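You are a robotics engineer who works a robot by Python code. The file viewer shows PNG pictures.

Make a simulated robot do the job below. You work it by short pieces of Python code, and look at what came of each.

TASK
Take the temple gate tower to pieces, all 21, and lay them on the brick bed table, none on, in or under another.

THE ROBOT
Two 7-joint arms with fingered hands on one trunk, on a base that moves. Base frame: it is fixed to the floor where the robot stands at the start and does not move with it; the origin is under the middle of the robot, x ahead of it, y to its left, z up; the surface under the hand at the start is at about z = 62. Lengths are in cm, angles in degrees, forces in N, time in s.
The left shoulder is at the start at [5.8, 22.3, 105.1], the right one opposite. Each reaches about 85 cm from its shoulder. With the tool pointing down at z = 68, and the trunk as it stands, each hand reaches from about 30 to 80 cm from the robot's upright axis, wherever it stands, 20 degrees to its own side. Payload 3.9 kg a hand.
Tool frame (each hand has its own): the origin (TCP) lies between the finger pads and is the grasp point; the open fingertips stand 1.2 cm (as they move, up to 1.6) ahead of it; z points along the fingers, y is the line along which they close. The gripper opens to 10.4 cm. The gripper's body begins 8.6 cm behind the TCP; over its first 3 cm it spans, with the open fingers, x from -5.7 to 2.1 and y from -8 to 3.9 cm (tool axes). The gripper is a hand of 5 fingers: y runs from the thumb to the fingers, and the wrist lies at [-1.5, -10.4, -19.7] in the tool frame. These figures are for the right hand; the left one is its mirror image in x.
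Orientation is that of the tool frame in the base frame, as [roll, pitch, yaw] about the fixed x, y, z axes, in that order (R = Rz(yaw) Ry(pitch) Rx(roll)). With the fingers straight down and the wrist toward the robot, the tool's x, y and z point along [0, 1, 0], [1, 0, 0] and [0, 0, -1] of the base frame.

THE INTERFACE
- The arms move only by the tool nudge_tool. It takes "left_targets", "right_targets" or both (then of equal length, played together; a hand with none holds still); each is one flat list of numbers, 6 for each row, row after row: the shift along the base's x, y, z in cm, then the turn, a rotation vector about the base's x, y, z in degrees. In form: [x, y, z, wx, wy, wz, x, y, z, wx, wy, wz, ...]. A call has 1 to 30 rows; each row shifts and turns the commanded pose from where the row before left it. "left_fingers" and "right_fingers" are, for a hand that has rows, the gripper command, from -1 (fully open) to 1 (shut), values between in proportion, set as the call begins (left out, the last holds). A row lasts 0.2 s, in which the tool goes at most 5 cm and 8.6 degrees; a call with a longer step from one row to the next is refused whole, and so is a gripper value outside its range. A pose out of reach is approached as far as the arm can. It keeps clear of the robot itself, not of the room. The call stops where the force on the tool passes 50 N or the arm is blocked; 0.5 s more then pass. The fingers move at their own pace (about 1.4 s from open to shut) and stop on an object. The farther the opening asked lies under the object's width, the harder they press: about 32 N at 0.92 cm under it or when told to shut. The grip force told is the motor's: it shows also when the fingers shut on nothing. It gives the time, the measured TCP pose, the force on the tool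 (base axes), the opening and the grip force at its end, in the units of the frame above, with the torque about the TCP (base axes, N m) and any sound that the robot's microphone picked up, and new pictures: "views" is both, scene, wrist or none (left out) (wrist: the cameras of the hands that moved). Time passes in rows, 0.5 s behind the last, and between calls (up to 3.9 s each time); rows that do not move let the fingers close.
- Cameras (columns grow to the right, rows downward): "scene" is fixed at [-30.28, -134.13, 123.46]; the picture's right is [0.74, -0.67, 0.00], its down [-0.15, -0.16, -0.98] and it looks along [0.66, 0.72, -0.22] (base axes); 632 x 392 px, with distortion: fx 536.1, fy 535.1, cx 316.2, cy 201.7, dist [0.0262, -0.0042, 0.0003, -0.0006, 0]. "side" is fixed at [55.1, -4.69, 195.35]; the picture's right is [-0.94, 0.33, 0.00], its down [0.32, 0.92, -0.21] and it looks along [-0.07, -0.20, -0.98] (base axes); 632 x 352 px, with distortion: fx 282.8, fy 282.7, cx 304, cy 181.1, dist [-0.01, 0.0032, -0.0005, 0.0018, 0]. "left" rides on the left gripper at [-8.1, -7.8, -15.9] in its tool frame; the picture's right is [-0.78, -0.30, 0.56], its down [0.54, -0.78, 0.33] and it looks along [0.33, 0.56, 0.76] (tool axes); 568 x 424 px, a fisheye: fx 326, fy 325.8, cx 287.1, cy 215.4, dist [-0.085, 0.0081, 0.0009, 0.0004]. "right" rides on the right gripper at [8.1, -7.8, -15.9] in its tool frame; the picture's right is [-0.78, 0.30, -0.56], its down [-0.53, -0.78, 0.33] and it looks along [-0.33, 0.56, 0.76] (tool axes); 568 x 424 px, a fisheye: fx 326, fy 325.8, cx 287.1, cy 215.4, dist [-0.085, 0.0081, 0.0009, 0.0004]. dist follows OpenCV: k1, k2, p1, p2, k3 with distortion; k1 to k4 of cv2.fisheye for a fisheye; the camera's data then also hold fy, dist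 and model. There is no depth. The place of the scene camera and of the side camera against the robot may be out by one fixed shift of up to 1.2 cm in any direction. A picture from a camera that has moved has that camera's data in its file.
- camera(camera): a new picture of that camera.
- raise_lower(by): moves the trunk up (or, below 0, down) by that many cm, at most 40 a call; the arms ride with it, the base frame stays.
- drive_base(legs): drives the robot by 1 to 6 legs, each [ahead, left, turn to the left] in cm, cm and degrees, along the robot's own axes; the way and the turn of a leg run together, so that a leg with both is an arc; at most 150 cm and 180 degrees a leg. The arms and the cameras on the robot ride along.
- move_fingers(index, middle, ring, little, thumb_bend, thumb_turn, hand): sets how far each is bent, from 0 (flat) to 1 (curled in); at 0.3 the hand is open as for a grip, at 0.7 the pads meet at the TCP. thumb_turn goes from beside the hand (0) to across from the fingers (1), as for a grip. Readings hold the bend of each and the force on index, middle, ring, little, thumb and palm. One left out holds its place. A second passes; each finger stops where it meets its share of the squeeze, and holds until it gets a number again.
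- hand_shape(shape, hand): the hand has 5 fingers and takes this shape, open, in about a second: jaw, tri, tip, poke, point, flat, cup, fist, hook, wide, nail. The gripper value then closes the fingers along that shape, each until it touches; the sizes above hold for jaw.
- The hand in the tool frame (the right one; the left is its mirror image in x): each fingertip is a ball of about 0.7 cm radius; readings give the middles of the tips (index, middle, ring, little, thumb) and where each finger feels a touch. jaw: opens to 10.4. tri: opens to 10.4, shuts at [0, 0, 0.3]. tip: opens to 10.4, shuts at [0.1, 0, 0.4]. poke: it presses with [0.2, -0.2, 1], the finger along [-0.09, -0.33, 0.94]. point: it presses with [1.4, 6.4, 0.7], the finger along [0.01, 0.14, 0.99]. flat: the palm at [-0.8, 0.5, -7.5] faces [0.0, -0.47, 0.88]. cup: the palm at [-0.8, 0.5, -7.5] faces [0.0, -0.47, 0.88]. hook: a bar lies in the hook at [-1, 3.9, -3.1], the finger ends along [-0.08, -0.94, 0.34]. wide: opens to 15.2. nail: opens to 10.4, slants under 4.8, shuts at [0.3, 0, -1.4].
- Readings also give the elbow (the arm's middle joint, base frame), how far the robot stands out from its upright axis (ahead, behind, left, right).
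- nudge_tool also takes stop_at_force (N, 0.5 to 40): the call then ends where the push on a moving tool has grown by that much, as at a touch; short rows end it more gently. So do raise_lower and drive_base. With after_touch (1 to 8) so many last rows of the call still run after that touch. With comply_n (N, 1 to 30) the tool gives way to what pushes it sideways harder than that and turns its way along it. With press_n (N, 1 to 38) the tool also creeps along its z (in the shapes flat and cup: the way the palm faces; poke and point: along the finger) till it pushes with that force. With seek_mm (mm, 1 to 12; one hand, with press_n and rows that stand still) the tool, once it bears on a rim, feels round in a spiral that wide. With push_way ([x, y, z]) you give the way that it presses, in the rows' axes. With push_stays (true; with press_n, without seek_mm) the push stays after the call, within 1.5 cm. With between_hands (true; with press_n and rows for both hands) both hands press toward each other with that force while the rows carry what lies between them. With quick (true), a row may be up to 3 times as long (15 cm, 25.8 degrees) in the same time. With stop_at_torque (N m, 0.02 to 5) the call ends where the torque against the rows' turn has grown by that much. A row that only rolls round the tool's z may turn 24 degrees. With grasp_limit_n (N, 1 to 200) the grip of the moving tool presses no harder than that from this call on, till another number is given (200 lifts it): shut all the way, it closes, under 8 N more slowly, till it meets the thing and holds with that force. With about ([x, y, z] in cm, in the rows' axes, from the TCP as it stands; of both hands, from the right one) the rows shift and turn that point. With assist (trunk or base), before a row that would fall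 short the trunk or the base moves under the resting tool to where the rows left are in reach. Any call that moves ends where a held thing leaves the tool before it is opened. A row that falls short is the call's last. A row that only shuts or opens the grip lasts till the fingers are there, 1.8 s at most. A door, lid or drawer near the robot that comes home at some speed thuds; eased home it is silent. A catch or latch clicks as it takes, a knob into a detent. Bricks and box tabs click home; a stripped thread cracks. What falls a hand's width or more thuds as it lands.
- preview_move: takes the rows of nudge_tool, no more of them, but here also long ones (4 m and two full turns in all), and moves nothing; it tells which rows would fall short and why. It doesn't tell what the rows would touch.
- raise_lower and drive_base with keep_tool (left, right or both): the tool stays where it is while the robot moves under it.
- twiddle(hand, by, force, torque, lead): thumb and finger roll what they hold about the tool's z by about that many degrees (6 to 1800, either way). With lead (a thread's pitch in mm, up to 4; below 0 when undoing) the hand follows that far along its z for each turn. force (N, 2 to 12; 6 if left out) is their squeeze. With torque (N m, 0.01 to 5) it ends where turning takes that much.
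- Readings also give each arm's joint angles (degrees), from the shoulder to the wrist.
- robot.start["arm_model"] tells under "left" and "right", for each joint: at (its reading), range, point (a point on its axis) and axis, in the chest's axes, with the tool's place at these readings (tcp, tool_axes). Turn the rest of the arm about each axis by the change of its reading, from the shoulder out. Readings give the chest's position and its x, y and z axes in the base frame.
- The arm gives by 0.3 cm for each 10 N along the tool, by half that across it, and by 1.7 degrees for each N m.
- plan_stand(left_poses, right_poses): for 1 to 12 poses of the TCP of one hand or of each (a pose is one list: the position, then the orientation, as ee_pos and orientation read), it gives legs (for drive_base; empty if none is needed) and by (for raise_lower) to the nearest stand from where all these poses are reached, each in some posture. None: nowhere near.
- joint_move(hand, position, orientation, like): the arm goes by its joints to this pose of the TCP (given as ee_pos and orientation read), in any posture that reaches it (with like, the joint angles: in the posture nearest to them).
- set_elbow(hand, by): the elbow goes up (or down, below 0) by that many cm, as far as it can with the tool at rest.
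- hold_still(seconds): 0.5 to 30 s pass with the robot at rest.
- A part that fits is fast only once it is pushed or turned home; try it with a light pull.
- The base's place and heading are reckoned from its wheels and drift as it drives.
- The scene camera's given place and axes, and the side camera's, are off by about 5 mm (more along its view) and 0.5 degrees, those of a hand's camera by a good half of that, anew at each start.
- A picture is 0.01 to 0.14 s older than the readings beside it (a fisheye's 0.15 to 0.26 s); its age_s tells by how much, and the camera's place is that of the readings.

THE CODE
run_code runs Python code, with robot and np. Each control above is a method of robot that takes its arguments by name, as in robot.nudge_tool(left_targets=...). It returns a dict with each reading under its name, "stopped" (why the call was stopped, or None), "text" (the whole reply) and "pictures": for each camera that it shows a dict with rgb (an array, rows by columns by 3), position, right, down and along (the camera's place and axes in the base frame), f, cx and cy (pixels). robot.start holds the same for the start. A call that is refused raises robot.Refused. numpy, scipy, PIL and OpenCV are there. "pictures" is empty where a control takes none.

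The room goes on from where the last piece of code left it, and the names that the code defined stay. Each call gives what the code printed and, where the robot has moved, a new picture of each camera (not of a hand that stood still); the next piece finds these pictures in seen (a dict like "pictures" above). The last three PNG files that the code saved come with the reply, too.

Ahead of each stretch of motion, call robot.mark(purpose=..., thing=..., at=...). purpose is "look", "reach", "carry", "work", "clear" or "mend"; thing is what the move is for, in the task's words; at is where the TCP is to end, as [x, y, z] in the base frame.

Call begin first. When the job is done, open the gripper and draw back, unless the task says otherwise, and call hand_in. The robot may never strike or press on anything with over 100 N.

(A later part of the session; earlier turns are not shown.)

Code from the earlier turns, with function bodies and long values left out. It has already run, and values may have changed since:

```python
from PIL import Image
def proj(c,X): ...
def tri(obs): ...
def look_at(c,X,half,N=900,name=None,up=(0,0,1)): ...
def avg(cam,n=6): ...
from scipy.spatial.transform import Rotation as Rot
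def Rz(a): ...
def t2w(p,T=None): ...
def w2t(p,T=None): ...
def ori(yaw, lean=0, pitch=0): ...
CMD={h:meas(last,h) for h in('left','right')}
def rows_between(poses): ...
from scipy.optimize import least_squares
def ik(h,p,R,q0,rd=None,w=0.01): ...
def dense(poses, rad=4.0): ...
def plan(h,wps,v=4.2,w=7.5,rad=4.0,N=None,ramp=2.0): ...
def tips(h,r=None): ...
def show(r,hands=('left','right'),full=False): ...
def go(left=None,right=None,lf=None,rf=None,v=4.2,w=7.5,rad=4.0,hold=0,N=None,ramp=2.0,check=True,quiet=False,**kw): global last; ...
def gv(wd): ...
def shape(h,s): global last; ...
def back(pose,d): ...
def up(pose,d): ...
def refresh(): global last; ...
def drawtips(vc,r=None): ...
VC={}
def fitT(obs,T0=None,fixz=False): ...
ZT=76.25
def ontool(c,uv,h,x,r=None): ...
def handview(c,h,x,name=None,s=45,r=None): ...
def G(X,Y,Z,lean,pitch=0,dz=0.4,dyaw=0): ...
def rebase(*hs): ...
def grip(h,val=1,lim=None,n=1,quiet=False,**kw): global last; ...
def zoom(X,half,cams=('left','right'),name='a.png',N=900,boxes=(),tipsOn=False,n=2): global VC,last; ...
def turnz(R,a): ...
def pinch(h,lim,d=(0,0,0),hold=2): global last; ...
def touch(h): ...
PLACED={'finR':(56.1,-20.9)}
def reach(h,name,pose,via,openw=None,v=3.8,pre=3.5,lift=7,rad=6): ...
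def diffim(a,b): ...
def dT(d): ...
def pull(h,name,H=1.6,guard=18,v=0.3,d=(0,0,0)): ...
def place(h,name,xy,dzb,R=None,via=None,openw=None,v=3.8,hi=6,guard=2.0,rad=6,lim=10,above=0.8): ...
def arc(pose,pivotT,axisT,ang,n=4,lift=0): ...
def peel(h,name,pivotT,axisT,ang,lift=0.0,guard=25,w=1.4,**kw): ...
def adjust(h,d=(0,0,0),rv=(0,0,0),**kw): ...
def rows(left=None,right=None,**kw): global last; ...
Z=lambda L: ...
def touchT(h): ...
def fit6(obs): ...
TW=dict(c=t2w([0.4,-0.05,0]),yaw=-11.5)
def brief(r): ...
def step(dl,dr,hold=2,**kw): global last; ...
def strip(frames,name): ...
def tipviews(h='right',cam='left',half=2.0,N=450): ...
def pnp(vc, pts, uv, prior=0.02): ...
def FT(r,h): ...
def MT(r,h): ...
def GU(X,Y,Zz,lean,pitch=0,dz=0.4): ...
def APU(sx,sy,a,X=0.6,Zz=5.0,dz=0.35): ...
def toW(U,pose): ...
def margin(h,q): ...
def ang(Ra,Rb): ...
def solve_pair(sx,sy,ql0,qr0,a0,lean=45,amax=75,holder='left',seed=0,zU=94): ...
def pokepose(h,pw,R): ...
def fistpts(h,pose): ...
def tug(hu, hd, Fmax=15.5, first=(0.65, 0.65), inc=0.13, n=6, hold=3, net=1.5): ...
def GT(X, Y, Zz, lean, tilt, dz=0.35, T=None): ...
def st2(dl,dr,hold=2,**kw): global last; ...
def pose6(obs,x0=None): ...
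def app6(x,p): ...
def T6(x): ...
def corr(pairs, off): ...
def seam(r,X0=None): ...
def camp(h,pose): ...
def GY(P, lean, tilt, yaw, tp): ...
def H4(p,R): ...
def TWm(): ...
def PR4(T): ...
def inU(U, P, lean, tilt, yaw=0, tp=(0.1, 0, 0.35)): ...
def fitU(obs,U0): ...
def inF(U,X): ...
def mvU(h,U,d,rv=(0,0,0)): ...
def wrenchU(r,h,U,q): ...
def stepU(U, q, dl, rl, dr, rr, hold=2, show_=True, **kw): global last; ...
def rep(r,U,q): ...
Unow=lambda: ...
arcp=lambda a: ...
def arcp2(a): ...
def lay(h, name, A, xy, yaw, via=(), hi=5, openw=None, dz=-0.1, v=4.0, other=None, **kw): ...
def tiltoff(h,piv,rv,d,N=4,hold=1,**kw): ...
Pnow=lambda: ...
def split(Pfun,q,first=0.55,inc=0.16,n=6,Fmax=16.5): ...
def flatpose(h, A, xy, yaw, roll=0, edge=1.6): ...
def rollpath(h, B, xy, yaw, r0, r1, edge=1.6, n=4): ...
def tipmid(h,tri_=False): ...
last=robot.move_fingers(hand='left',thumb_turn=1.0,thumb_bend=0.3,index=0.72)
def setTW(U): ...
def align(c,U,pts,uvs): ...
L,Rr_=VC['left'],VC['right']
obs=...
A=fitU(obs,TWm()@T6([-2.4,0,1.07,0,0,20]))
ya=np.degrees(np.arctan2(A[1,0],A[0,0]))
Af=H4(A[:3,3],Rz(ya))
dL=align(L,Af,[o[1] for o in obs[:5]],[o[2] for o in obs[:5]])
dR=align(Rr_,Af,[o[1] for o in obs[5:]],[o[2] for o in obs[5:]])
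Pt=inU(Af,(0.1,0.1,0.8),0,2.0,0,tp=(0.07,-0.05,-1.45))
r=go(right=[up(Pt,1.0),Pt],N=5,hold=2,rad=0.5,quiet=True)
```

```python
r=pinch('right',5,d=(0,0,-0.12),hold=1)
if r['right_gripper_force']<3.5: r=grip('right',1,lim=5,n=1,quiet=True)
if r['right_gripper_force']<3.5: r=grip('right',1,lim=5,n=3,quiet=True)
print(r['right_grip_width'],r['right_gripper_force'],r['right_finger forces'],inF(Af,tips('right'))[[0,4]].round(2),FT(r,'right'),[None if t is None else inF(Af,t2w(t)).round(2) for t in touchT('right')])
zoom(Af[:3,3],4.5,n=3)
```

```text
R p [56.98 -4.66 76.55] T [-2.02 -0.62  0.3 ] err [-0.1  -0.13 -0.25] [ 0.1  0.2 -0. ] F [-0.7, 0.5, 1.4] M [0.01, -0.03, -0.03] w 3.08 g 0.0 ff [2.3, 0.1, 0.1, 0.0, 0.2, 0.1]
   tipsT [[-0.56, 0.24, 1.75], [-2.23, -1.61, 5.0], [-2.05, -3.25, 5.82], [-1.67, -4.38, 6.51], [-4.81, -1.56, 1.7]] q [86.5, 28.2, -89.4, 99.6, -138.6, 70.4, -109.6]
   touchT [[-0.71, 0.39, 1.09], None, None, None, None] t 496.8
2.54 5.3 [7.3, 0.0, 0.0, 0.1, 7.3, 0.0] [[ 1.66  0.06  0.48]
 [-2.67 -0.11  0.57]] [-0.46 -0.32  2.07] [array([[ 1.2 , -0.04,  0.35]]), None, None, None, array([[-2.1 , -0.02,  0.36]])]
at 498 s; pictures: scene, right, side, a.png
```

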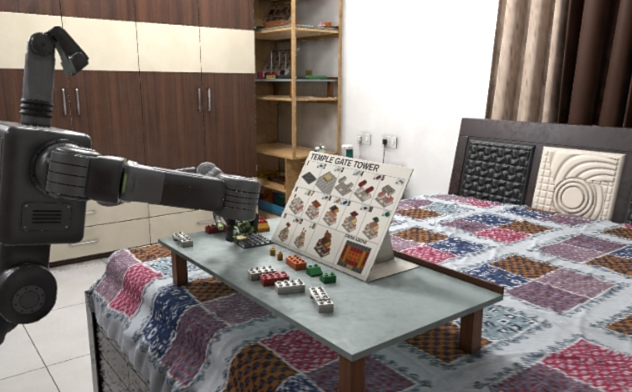

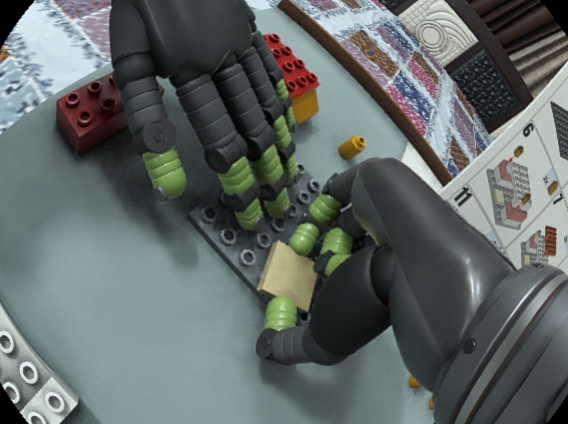

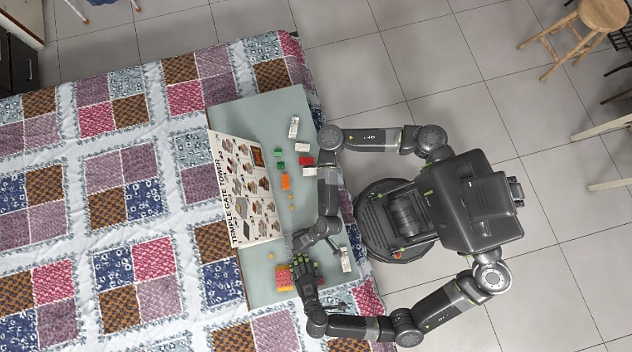

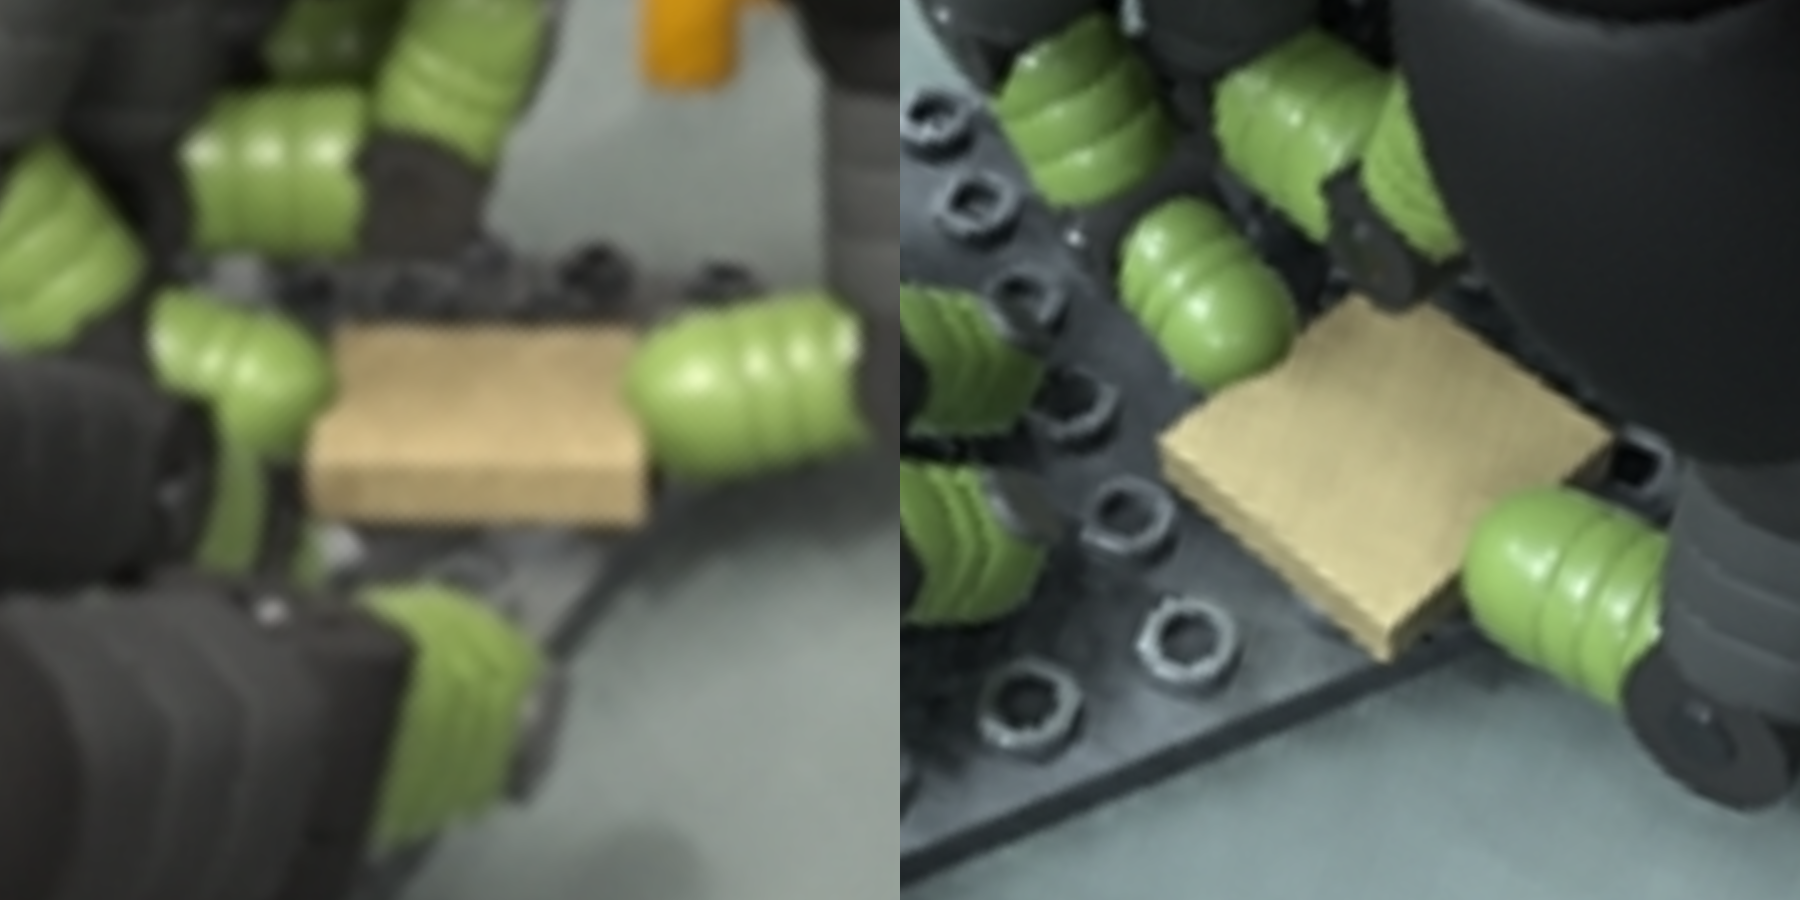

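```python
def flatP(h,P,yaw,lean,pitch):
    R=ori(yaw,lean,pitch); tm=np.array([1.1 if h=='left' else -1.1,10.59,-1.94]); return (np.array(P,float)-R@tm,R)
for nm,h,Pz in (('p1R','right',flatP('right',(46.5,-11.4,ZT+4.9),10,-10,-25)),('p1R b','right',flatP('right',(46.5,-11.4,ZT+4.9),30,-10,-20)),('p2R','right',flatP('right',(46,-27,ZT+4.4),0,-10,-25)),('p1L','left',flatP('left',(47.5,-4.6,ZT+2.9),-100,0,0)),
                ('p2L','left',(np.array([46,-23.4,ZT+1.9]),ori(-10,25,0)))):
    q,e=ik(h,Pz[0],Pz[1],last[h+'_joint angles']); print(nm,Pz[0].round(1),q.round(),round(e,2),'cam',camp(h,Pz).round(1),'wrist',(Pz[0]+Pz[1]@[1.5 if h=='left' else -1.5,-10.4,-19.7]).round(1))
print(robot.plan_stand(right_poses=[list(map(float,np.r_[flatP('right',(46.5,-11.4,ZT+4.9),10,-10,-25)[0],Rot.from_matrix(ori(10,-10,-25)).as_euler('xyz',degrees=True)]))],left_poses=[list(map(float,np.r_[flatP('left',(47.5,-4.6,ZT+2.9),-100,0,0)[0],Rot.from_matrix(ori(-100,0,0)).as_euler('xyz',degrees=True)]))])['text'])
```

```text
p1R [ 36.1 -12.6  84. ] [  92.   52.  -81.  130.  -98.   82. -112.] 0.01 cam [ 34.9  -7.8 102.9] wrist [ 36.  -18.1 105.7]
p1R b [ 36.9 -16.   83.1] [  90.   59.  -80.  128.  -96.   75. -140.] 0.02 cam [ 32.8 -12.7 101.9] wrist [ 36.9 -22.2 104.6]
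p2R [ 35.6 -26.4  83.5] [  92.   79.  -82.  130.  -94.   76. -127.] 0.02 cam [ 35.2 -21.5 102.4] wrist [ 34.5 -31.7 105.2]
p1L [48.3  6.  77.2] [ 65.  29. -54.  91.  88. -82. -50.] 0.02 cam [41.6 15.1 93.1] wrist [51.5 16.  96.9]
p2L [ 46.  -23.4  78.2] [ 41. -21. -47.  89.   0. -82.  52.] 0.05 cam [ 38.2 -22.7  96. ] wrist [ 37.4 -12.1  95.4]
legs: []
by: 0.0
at 498 s; pictures: scene, side
```

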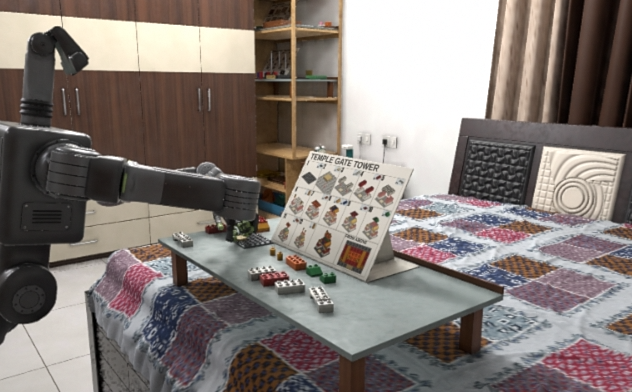

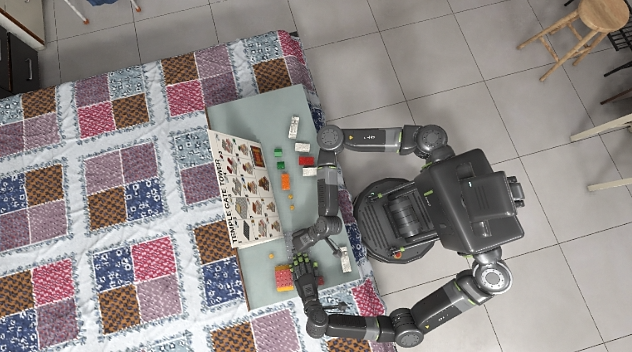

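```python
A=Af@T6([-0.45,0,0,0,0,0]); A[2,3]=ZT+1.12
p,R=CMD['right']; pl,Rl=CMD['left']
TILE=(46.9,-18.6)
P=flatpose('right',A,TILE,-10)
robot.mark(purpose='carry',thing='tan tile',at=P[0].tolist())
r=go(right=[(p+[0,0,3.0],R),up(P,4.0),up(P,0.8)],left=[(pl+[0,0,0.3],Rl),(pl+[0,0.5,8],Rl)],rad=2.5,v=3.0,ramp=2.5)
zoom(np.array([TILE[0],TILE[1],ZT+1]),4.5,cams=('right','scene'),n=3)
```

```text
L p [59.43  8.87 82.3 ] T [-2.36 13.12  6.05] err [-0.13 -0.07 -0.03] [ 1.6  0.2 -0.2] F [0.7, -0.5, -0.2] M [0.01, 0.05, -0.02] w 9.6 g 0.0 ff [0.0, 0.0, 0.0, 0.0, 0.0, 0.0]
R p [ 47.36 -18.97  76.3 ] T [ -8.54 -16.59   0.05] err [ 0.03 -0.09 -0.1 ] [ 0.   0.1 -0.1] F [0.1, 0.5, -0.2] M [-0.01, 0.02, -0.01] w 2.53 g 4.5 ff [5.5, 0.0, 0.0, 0.1, 5.5, 0.0]
at 501 s; pictures: scene, right, left, side, a.png
```

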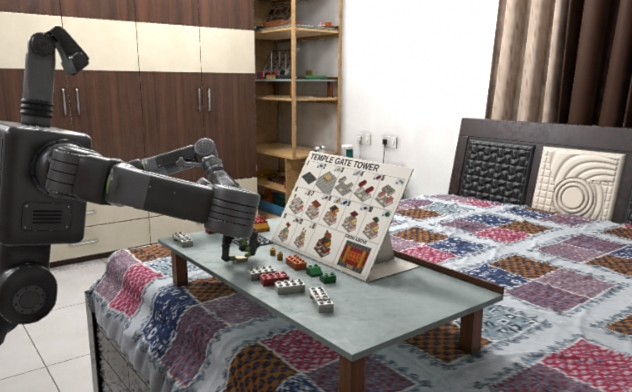

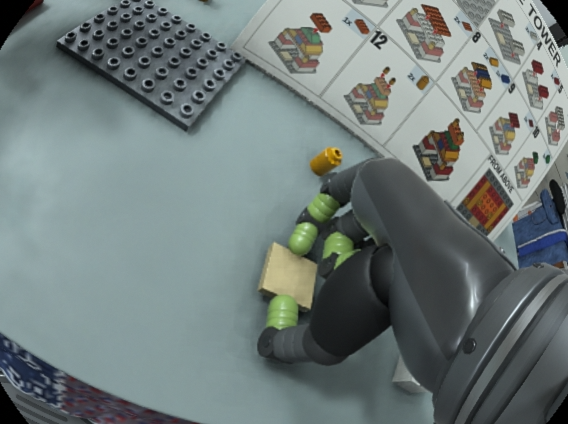

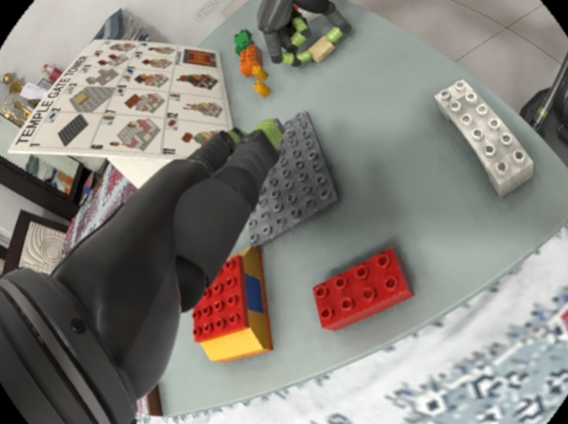

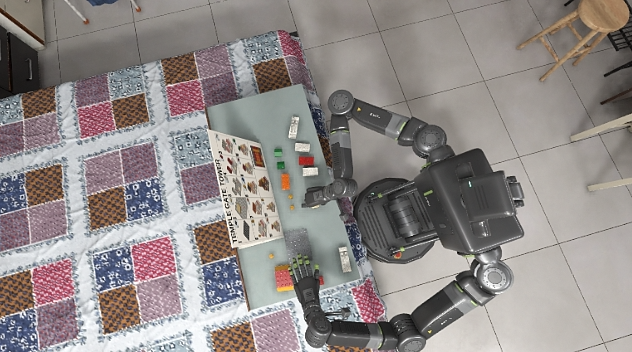

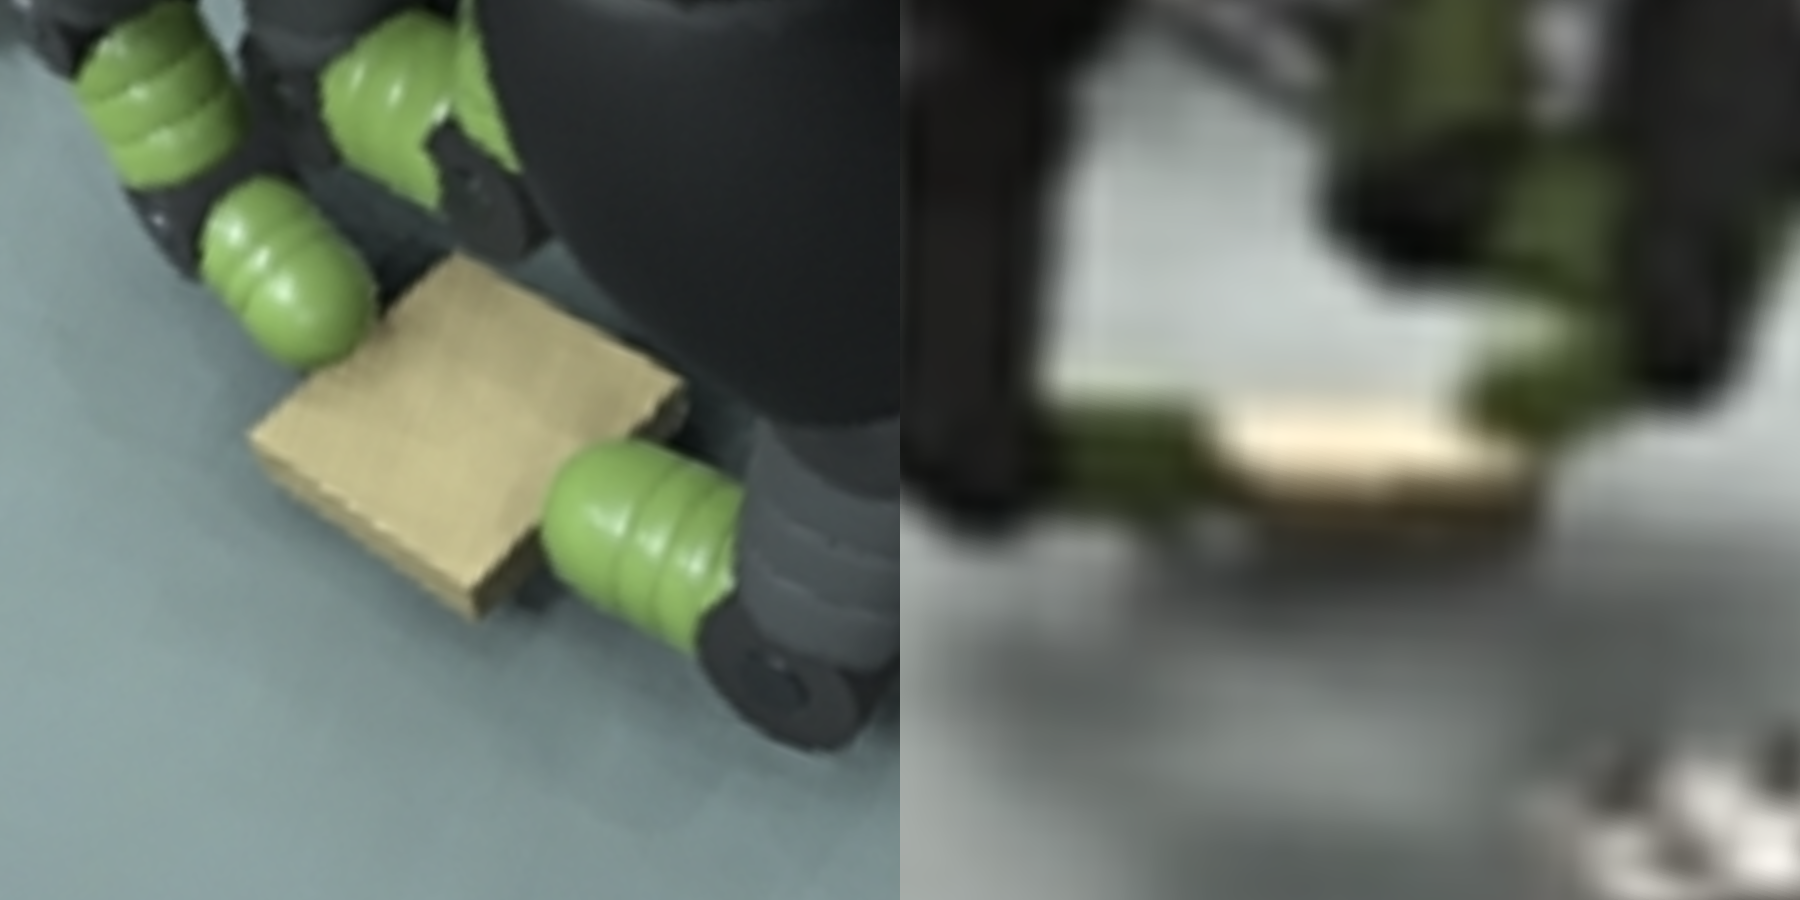

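```python
p,R=CMD['right']
r=go(right=[(p+[0,0,-1.2],R)],v=0.25,ramp=0.5,stop_at_force=1.5,quiet=True,check=False)
print(r['right_ee_pos'],r['right_wrist_force'])
PLACED['tile']=TILE; PLACED['base']=tuple(TW['c'][:2])
robot.mark(purpose='clear',thing='tan tile',at=(CMD['right'][0]+[0,0,5]).tolist())
grip('right',gv(4.3),quiet=True)
c=avg('left',4); v1=look_at(c,[58,10,ZT+1],6); v2=look_at(c,[68.5,5,ZT+1.5],8)
Image.fromarray(np.hstack([v1['rgb'],v2['rgb']])).save('a.png')
s=avg('side',5); vs=look_at(s,[60,0,ZT],20,900,up=(1,0,0)); c2=avg('right',3); vr=look_at(c2,[TILE[0],TILE[1],ZT+.5],4.5)
Image.fromarray(np.hstack([vs['rgb'],vr['rgb']])).save('o.png')
```

```text
STOPPED: stopped in row 4 (right hand): the force on the tool changed by as much as was asked; the commanded pose now lies on the row's line, as far along as the tool got
R p [ 47.37 -19.05  75.91] T [ -8.52 -16.66  -0.34] err [0. 0. 0.] [0. 0. 0.] F [-0.7, 0.1, 1.7] M [0.04, 0.01, 0.02] w 2.59 g 5.4 ff [6.5, 0.0, 0.0, 0.1, 6.1, 0.0]
[47.37, -19.05, 75.91] [-0.7, 0.1, 1.7]
at 504 s; pictures: scene, right, side, a.png, o.png
```

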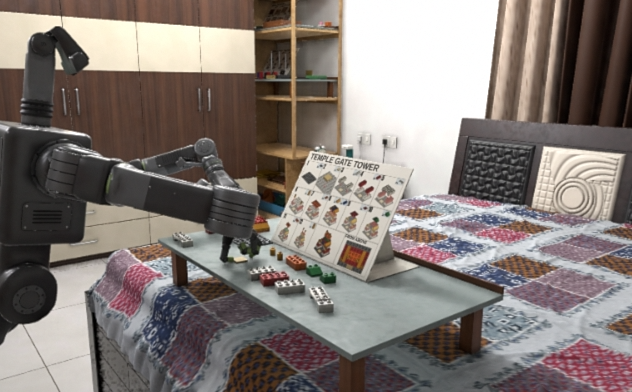

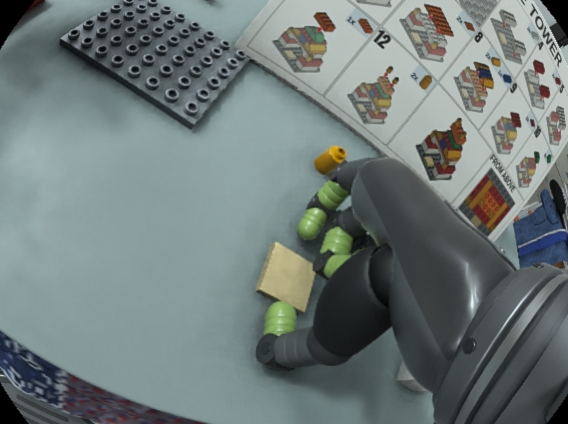

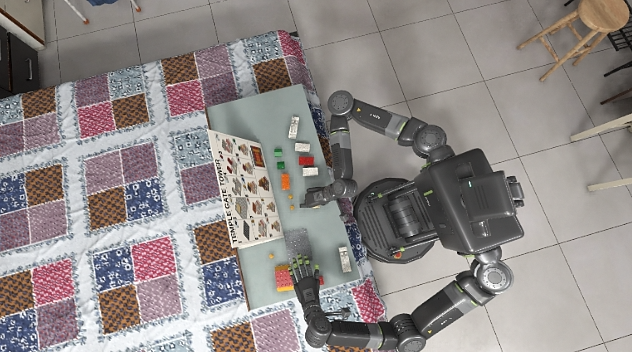

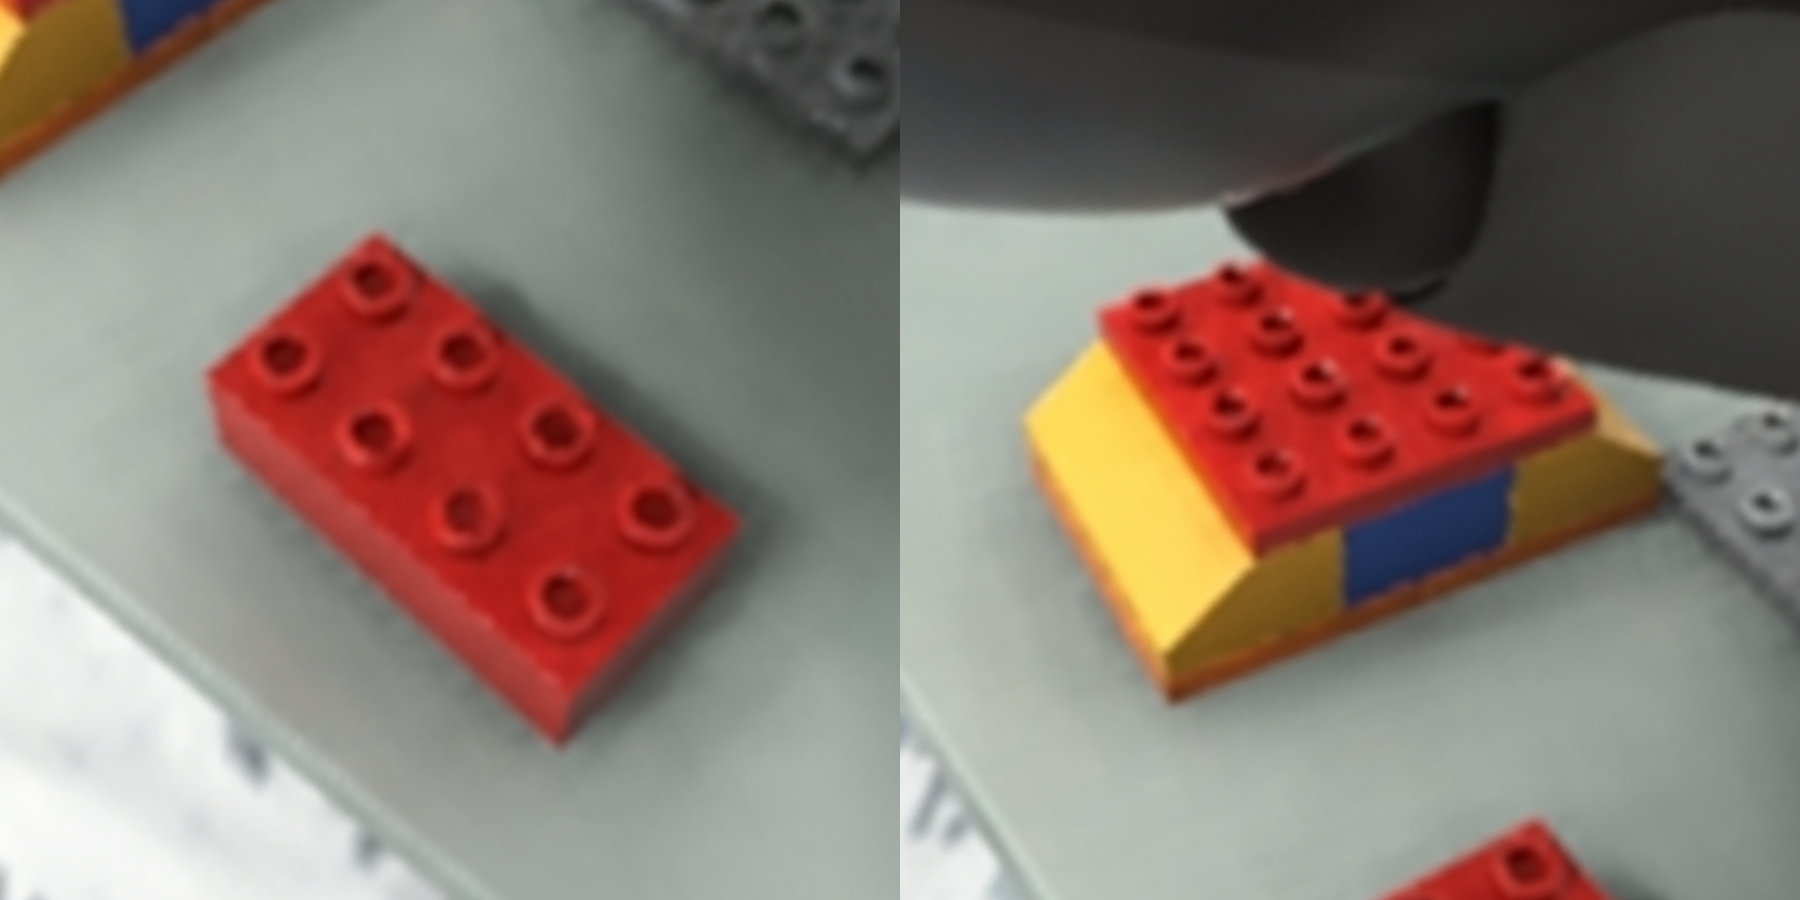

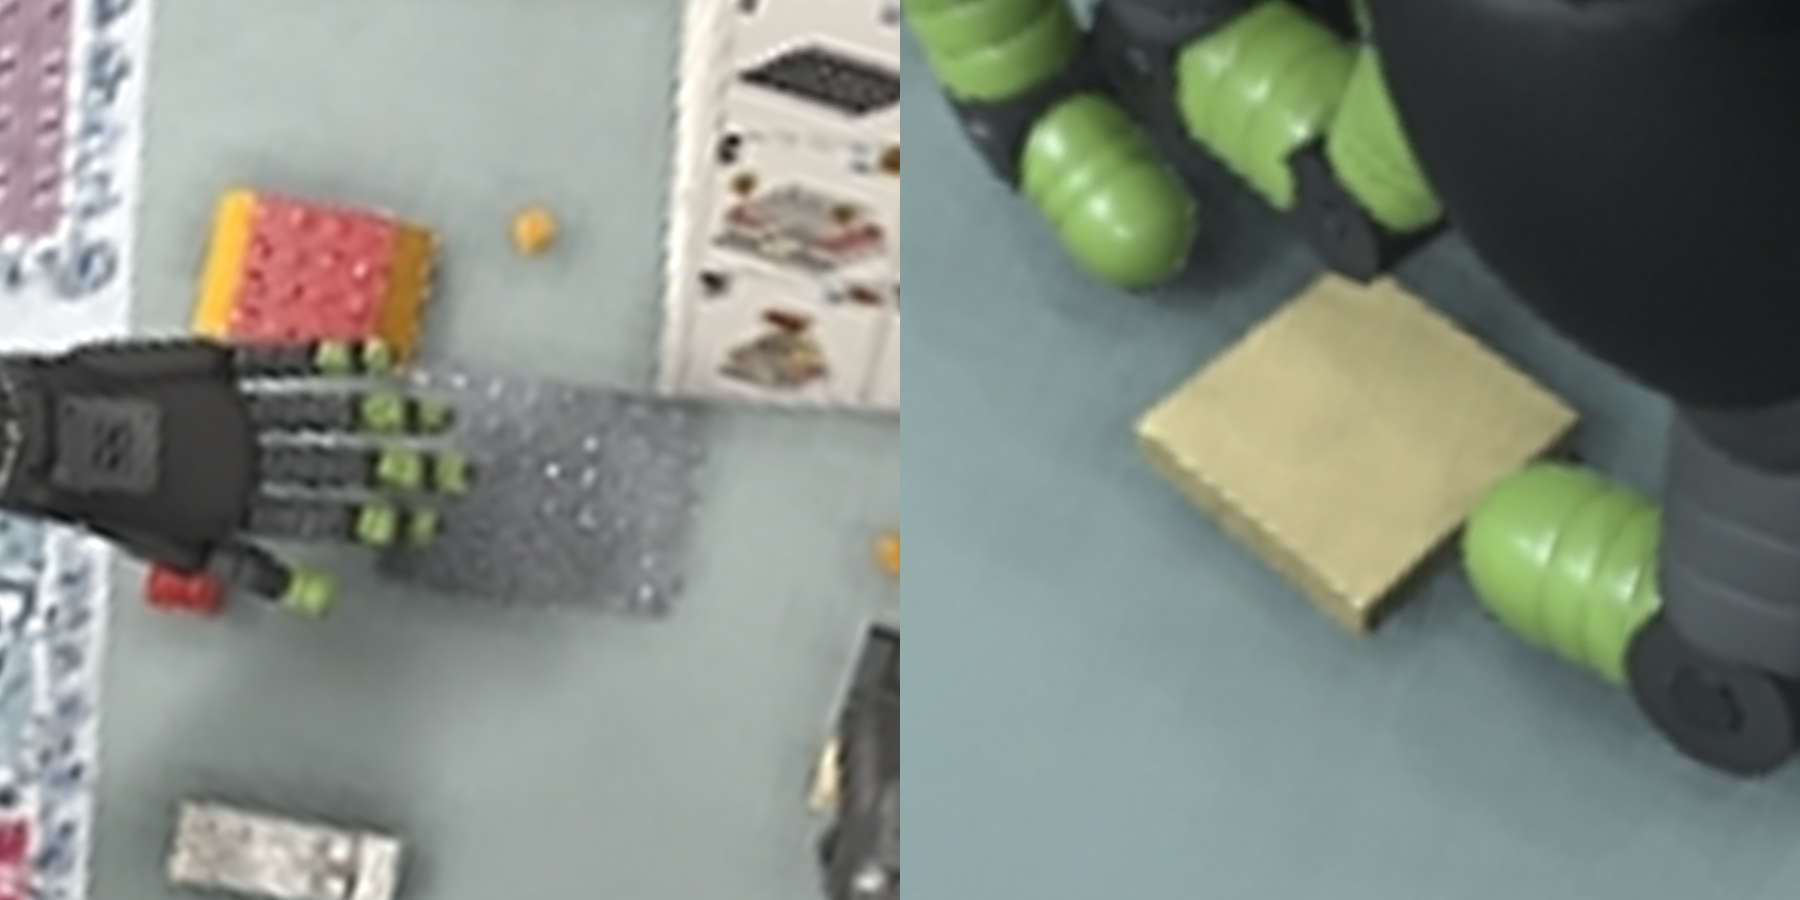

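```python
def fit4(obs,x0,freez=True):
    def f(x):
        T=H4(np.array([x[0],x[1],ZT+(x[3] if freez else x0[3])]),Rz(x[2])); return np.concatenate([proj(c,T[:3,:3]@np.array(p,float)+T[:3,3])[0]-uv for c,p,uv in obs])
    s=least_squares(f,np.array(x0,float)); x=s.x; print('  fit',x.round(2),'rms',np.sqrt(np.mean(s.fun**2)).round(1))
    return H4(np.array([x[0],x[1],ZT+(x[3] if freez else x0[3])]),Rz(x[2]))
ob=[(v1,(3.2,1.6,1.92),(206,377)),(v1,(3.2,-1.6,1.92),(378,230)),(v1,(-3.2,-1.6,1.92),(745,520)),(v1,(-3.2,1.6,1.92),(566,693)),(v1,(-3.2,1.6,0),(558,748)),(v1,(3.2,1.6,0),(221,440))]
BR=fit4(ob,(57.5,10,-5,0)); BR0=fit4(ob,(57.5,10,-5,0),False)
ob=[(v2,(3.2,3.2,3.2),(198,313)),(v2,(-3.2,3.2,3.2),(355,530)),(v2,(-3.2,-3.2,3.2),(696,408)),(v2,(-3.2,4.8,0),(270,705)),(v2,(-3.2,-4.8,0),(762,503)),(v2,(-3.2,1.6,.64),(445,608)),(v2,(-3.2,-1.6,.64),(608,540)),(v2,(3.2,4.8,1.0),(122,420)),(v2,(-3.2,4.8,1.0),(265,652))]
RF=fit4(ob,(68.5,5,-10,0)); RF0=fit4(ob,(68.5,5,-10,0),False)
ob=[(vr,(1.6,1.6,.64),(237,423)),(vr,(-1.6,1.6,.64),(462,607)),(vr,(-1.6,1.6,0),(462,638)),(vr,(-1.6,-1.6,.64),(680,411))]
TL=fit4(ob,(46.9,-18.6,-10,0)); TL0=fit4(ob,(46.9,-18.6,-10,0),False)
```

```text
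fit [57.57 10.23 -8.62 -0.  ] rms 2.4
  fit [57.57 10.23 -8.62  0.  ] rms 2.4
  fit [ 68.9    4.88 -11.51   0.2 ] rms 4.8
  fit [ 69.06   4.76 -11.54   0.  ] rms 5.1
  fit [ 47.13 -19.06  -8.67  -0.27] rms 1.7
  fit [ 47.03 -18.92  -8.67   0.  ] rms 2.8
at 504 s; pictures: none, as the robot has not moved
```

```python
M2=H4(np.array([47.3,-4.5,ZT]),Rz(-35))
Pb=inU(BR0,(0,-0.85,1.1),-38,0,0,tp=(-0.15,0,0.3))
q,e=ik('left',Pb[0],Pb[1],last['left_joint angles']); print(q.round(),e,camp('left',Pb))
# brick on its side: rolled by -78 deg about its x, left bottom edge at M2 y=2.4
def rolled(roll):
    Rr=Rot.from_rotvec([roll,0,0],degrees=True).as_matrix(); e=np.array([0,1.6,0]); return M2@H4(np.array([0,2.4,0])-Rr@e,Rr)
Pe=PR4(rolled(-76)@np.linalg.inv(BR0)@H4(*Pb))
q2,e=ik('left',Pe[0],Pe[1],q); print(Pe[0],q2.round(),e,np.degrees(Rot.from_matrix(Pe[1]@ori(-35,0,0).T).as_rotvec()))
pre=(Pb[0]-4.5*Pb[1][:,2],Pb[1])
pl,Rl=CMD['left']
pv=robot.preview_move(left_targets=rows_between(plan('left',[pre,Pb,up(Pb,4),up(Pe,4),Pe],v=10,w=14,rad=1))); print(pv['text'][:300])
PR_hover=flatP('right',(46.5,-21,ZT+9),35,0,-22); q,e=ik('right',PR_hover[0],PR_hover[1],last['right_joint angles']); print(q.round(),e,camp('right',PR_hover))
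```

```text
[  66.   11.  -66.   91.    3. -106.   32.] 0.038015752063227694 [47.3  -5.5  85.22]
[49.12 -1.9  79.04] [ 42.  10. -23.  97.  58. -83.  15.] 0.022487019762847806 [-31.13  21.8   -0.  ]
every row is in reach
left fingertips at the last pose, as now bent (base frame): [[57.1, -7.1, 81.5], [58.7, -6.5, 79.5], [59.1, -4.4, 78.6], [58.9, -1.1, 78.2], [53.4, -5.5, 85.1]]
[  93.   71.  -73.  128.  -91.   86. -158.] 0.03341376923910409 [ 31.54 -20.24 105.08]
at 504 s; pictures: scene, side
```

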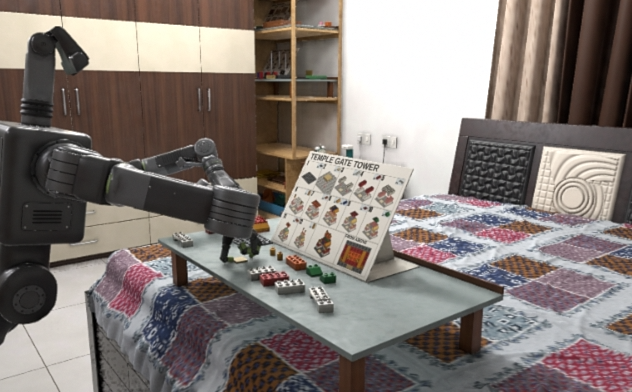

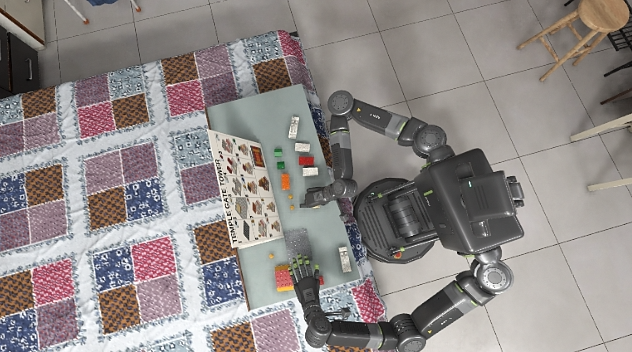

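```python
shape('left','tip')
p,R=CMD['right']
RH=flatP('right',(47,-29,ZT+10),22,0,-20)
pre=(Pb[0]-2.2*Pb[1][:,2],Pb[1])
robot.mark(purpose='reach',thing='left red brick (as a support)',at=Pb[0].tolist())
r=go(left=[(Pb[0]-5*Pb[1][:,2]+[0,1,1.5],Pb[1]),pre],right=[(p+[0,0,5.5],R),RH],lf=gv(8.2),rad=3,v=4)
zoom(BR0[:3,3]+[0,0,1.5],7,cams=('left','scene'),n=3)
print(inF(BR0,tips('left'))[[0,4]].round(2))
```

```text
left tip [[-0.02, 6.1, 0.17], [0.92, -0.31, -4.23], [2.48, -0.74, -5.21], [3.78, -0.79, -5.54], [-1.04, -5.03, 0.45]] [0.28, 0.9, 0.93, 0.92, 0.32, 0.91] 9.99
L p [57.16  7.93 79.23] T [-4.39 11.74  2.98] err [-0.07 -0.05 -0.18] [-0.1  1.7  0.9] F [0.5, -0.3, -0.3] M [0.01, 0.0, -0.02] w 8.5 g 0.0 ff [0.0, 0.1, 0.0, 0.0, 0.0, 0.0]
R p [ 36.65 -31.85  87.81] T [-16.42 -31.37  11.56] err [-0.1   0.11 -0.24] [ 0.  -0.1 -0.1] F [0.6, -0.1, 0.0] M [0.01, 0.0, 0.02] w 4.35 g 0.1 ff [0.0, 0.0, 0.1, 0.0, 0.0, 0.1]
[[ 4.77 -1.98  2.39]
 [-5.01 -2.25  2.83]]
at 508 s; pictures: scene, right, left, side, a.png
```

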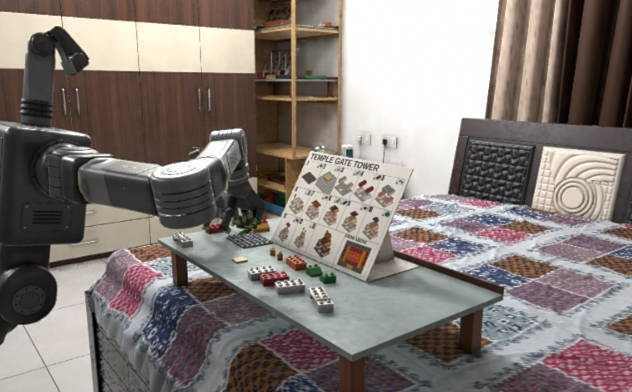

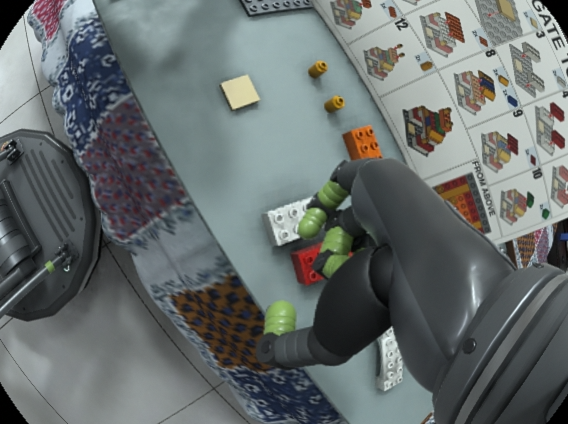

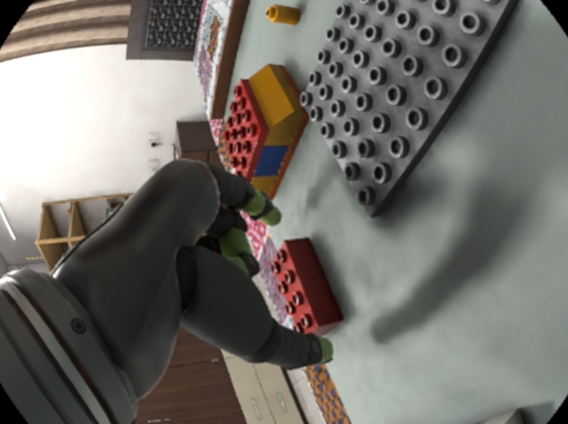

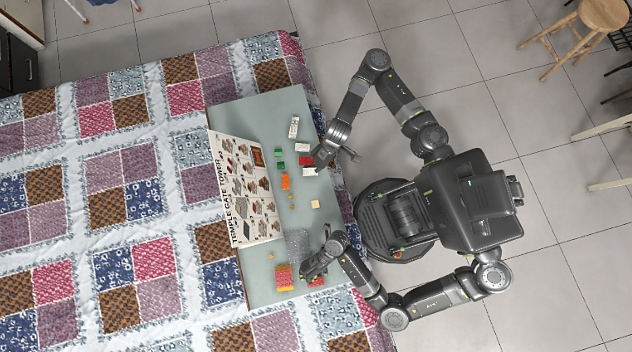

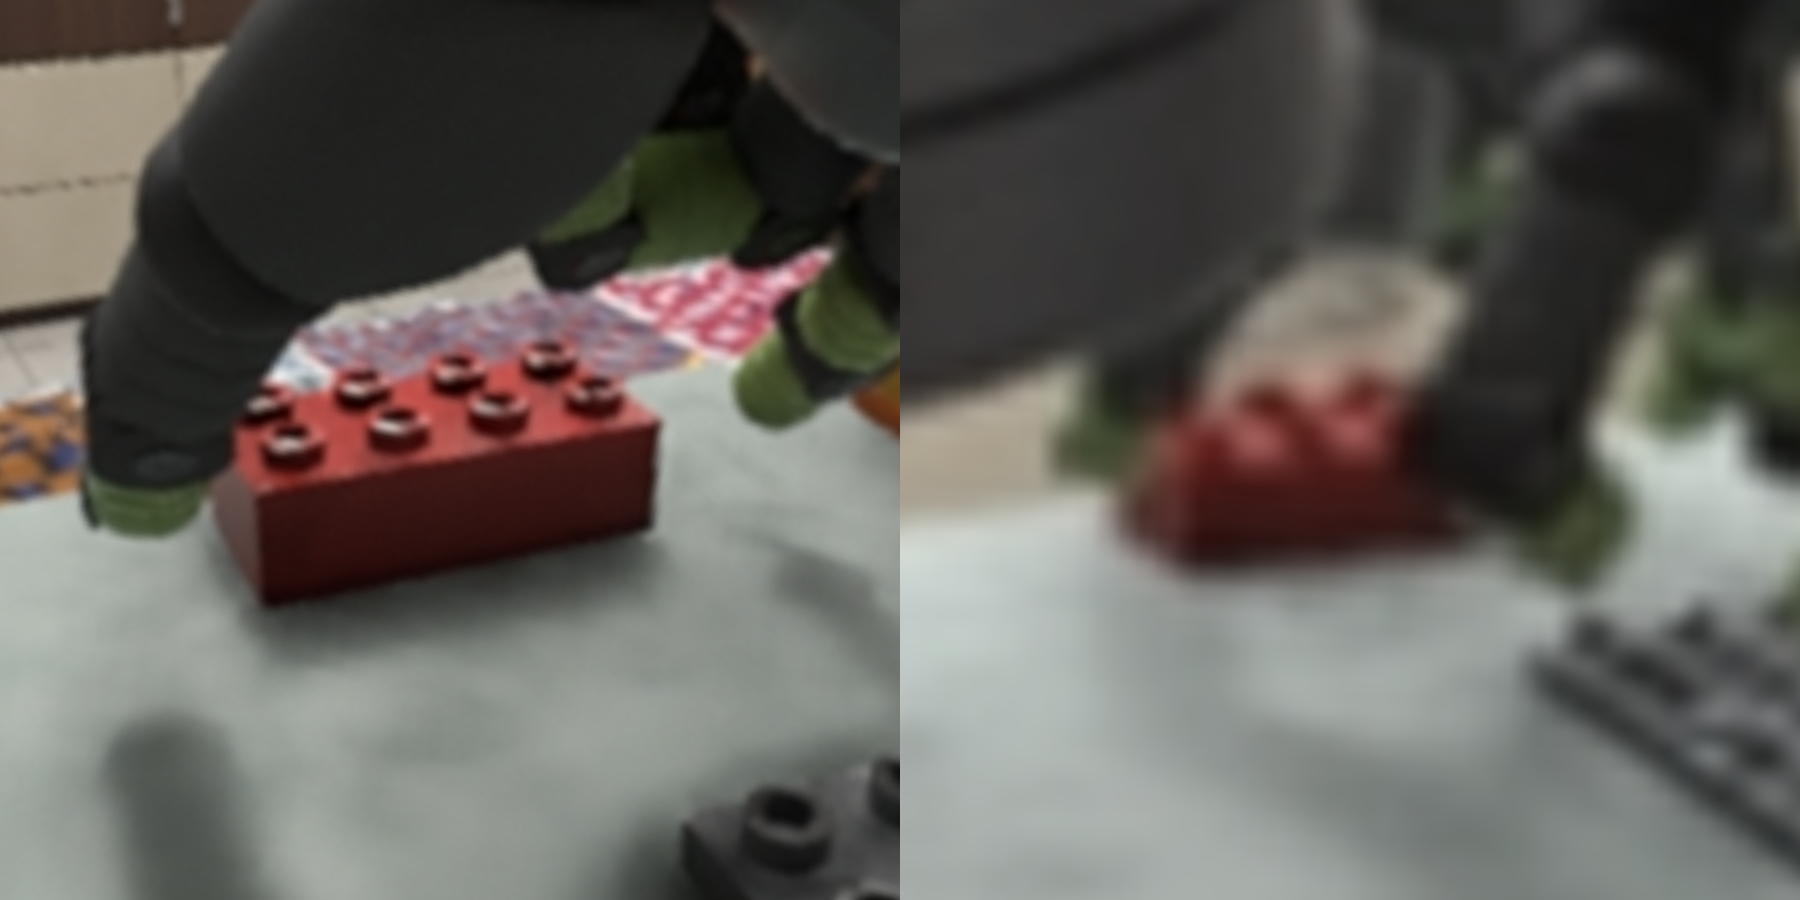

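```python
Pb=inU(BR0,(0.1,-0.75,1.2),-38,0,0,tp=(-0.15,0,0.3))
r=go(left=[Pb],N=4,quiet=True)
print(inF(BR0,tips('left'))[[0,4]].round(2),r['left_wrist_force'])
r=grip('left',1,lim=15,n=1,quiet=True)
print(inF(BR0,tips('left'))[[0,4]].round(2),r['left_wrist_force'],r['left_finger forces'],r['left_grip_width'])
zoom(BR0[:3,3]+[0,0,1.5],7,cams=('left','scene'),n=3)
```

```text
[[ 4.81 -0.47  0.76]
 [-4.97 -0.71  1.18]] [-0.7, -0.5, 0.6]
[[ 3.25 -0.34  1.04]
 [-3.78 -0.61  1.18]] [0.2, -0.3, 0.1] [0.8, 0.0, 0.0, 0.0, 0.7, 0.0] 5.63
at 511 s; pictures: scene, left, side, a.png
```

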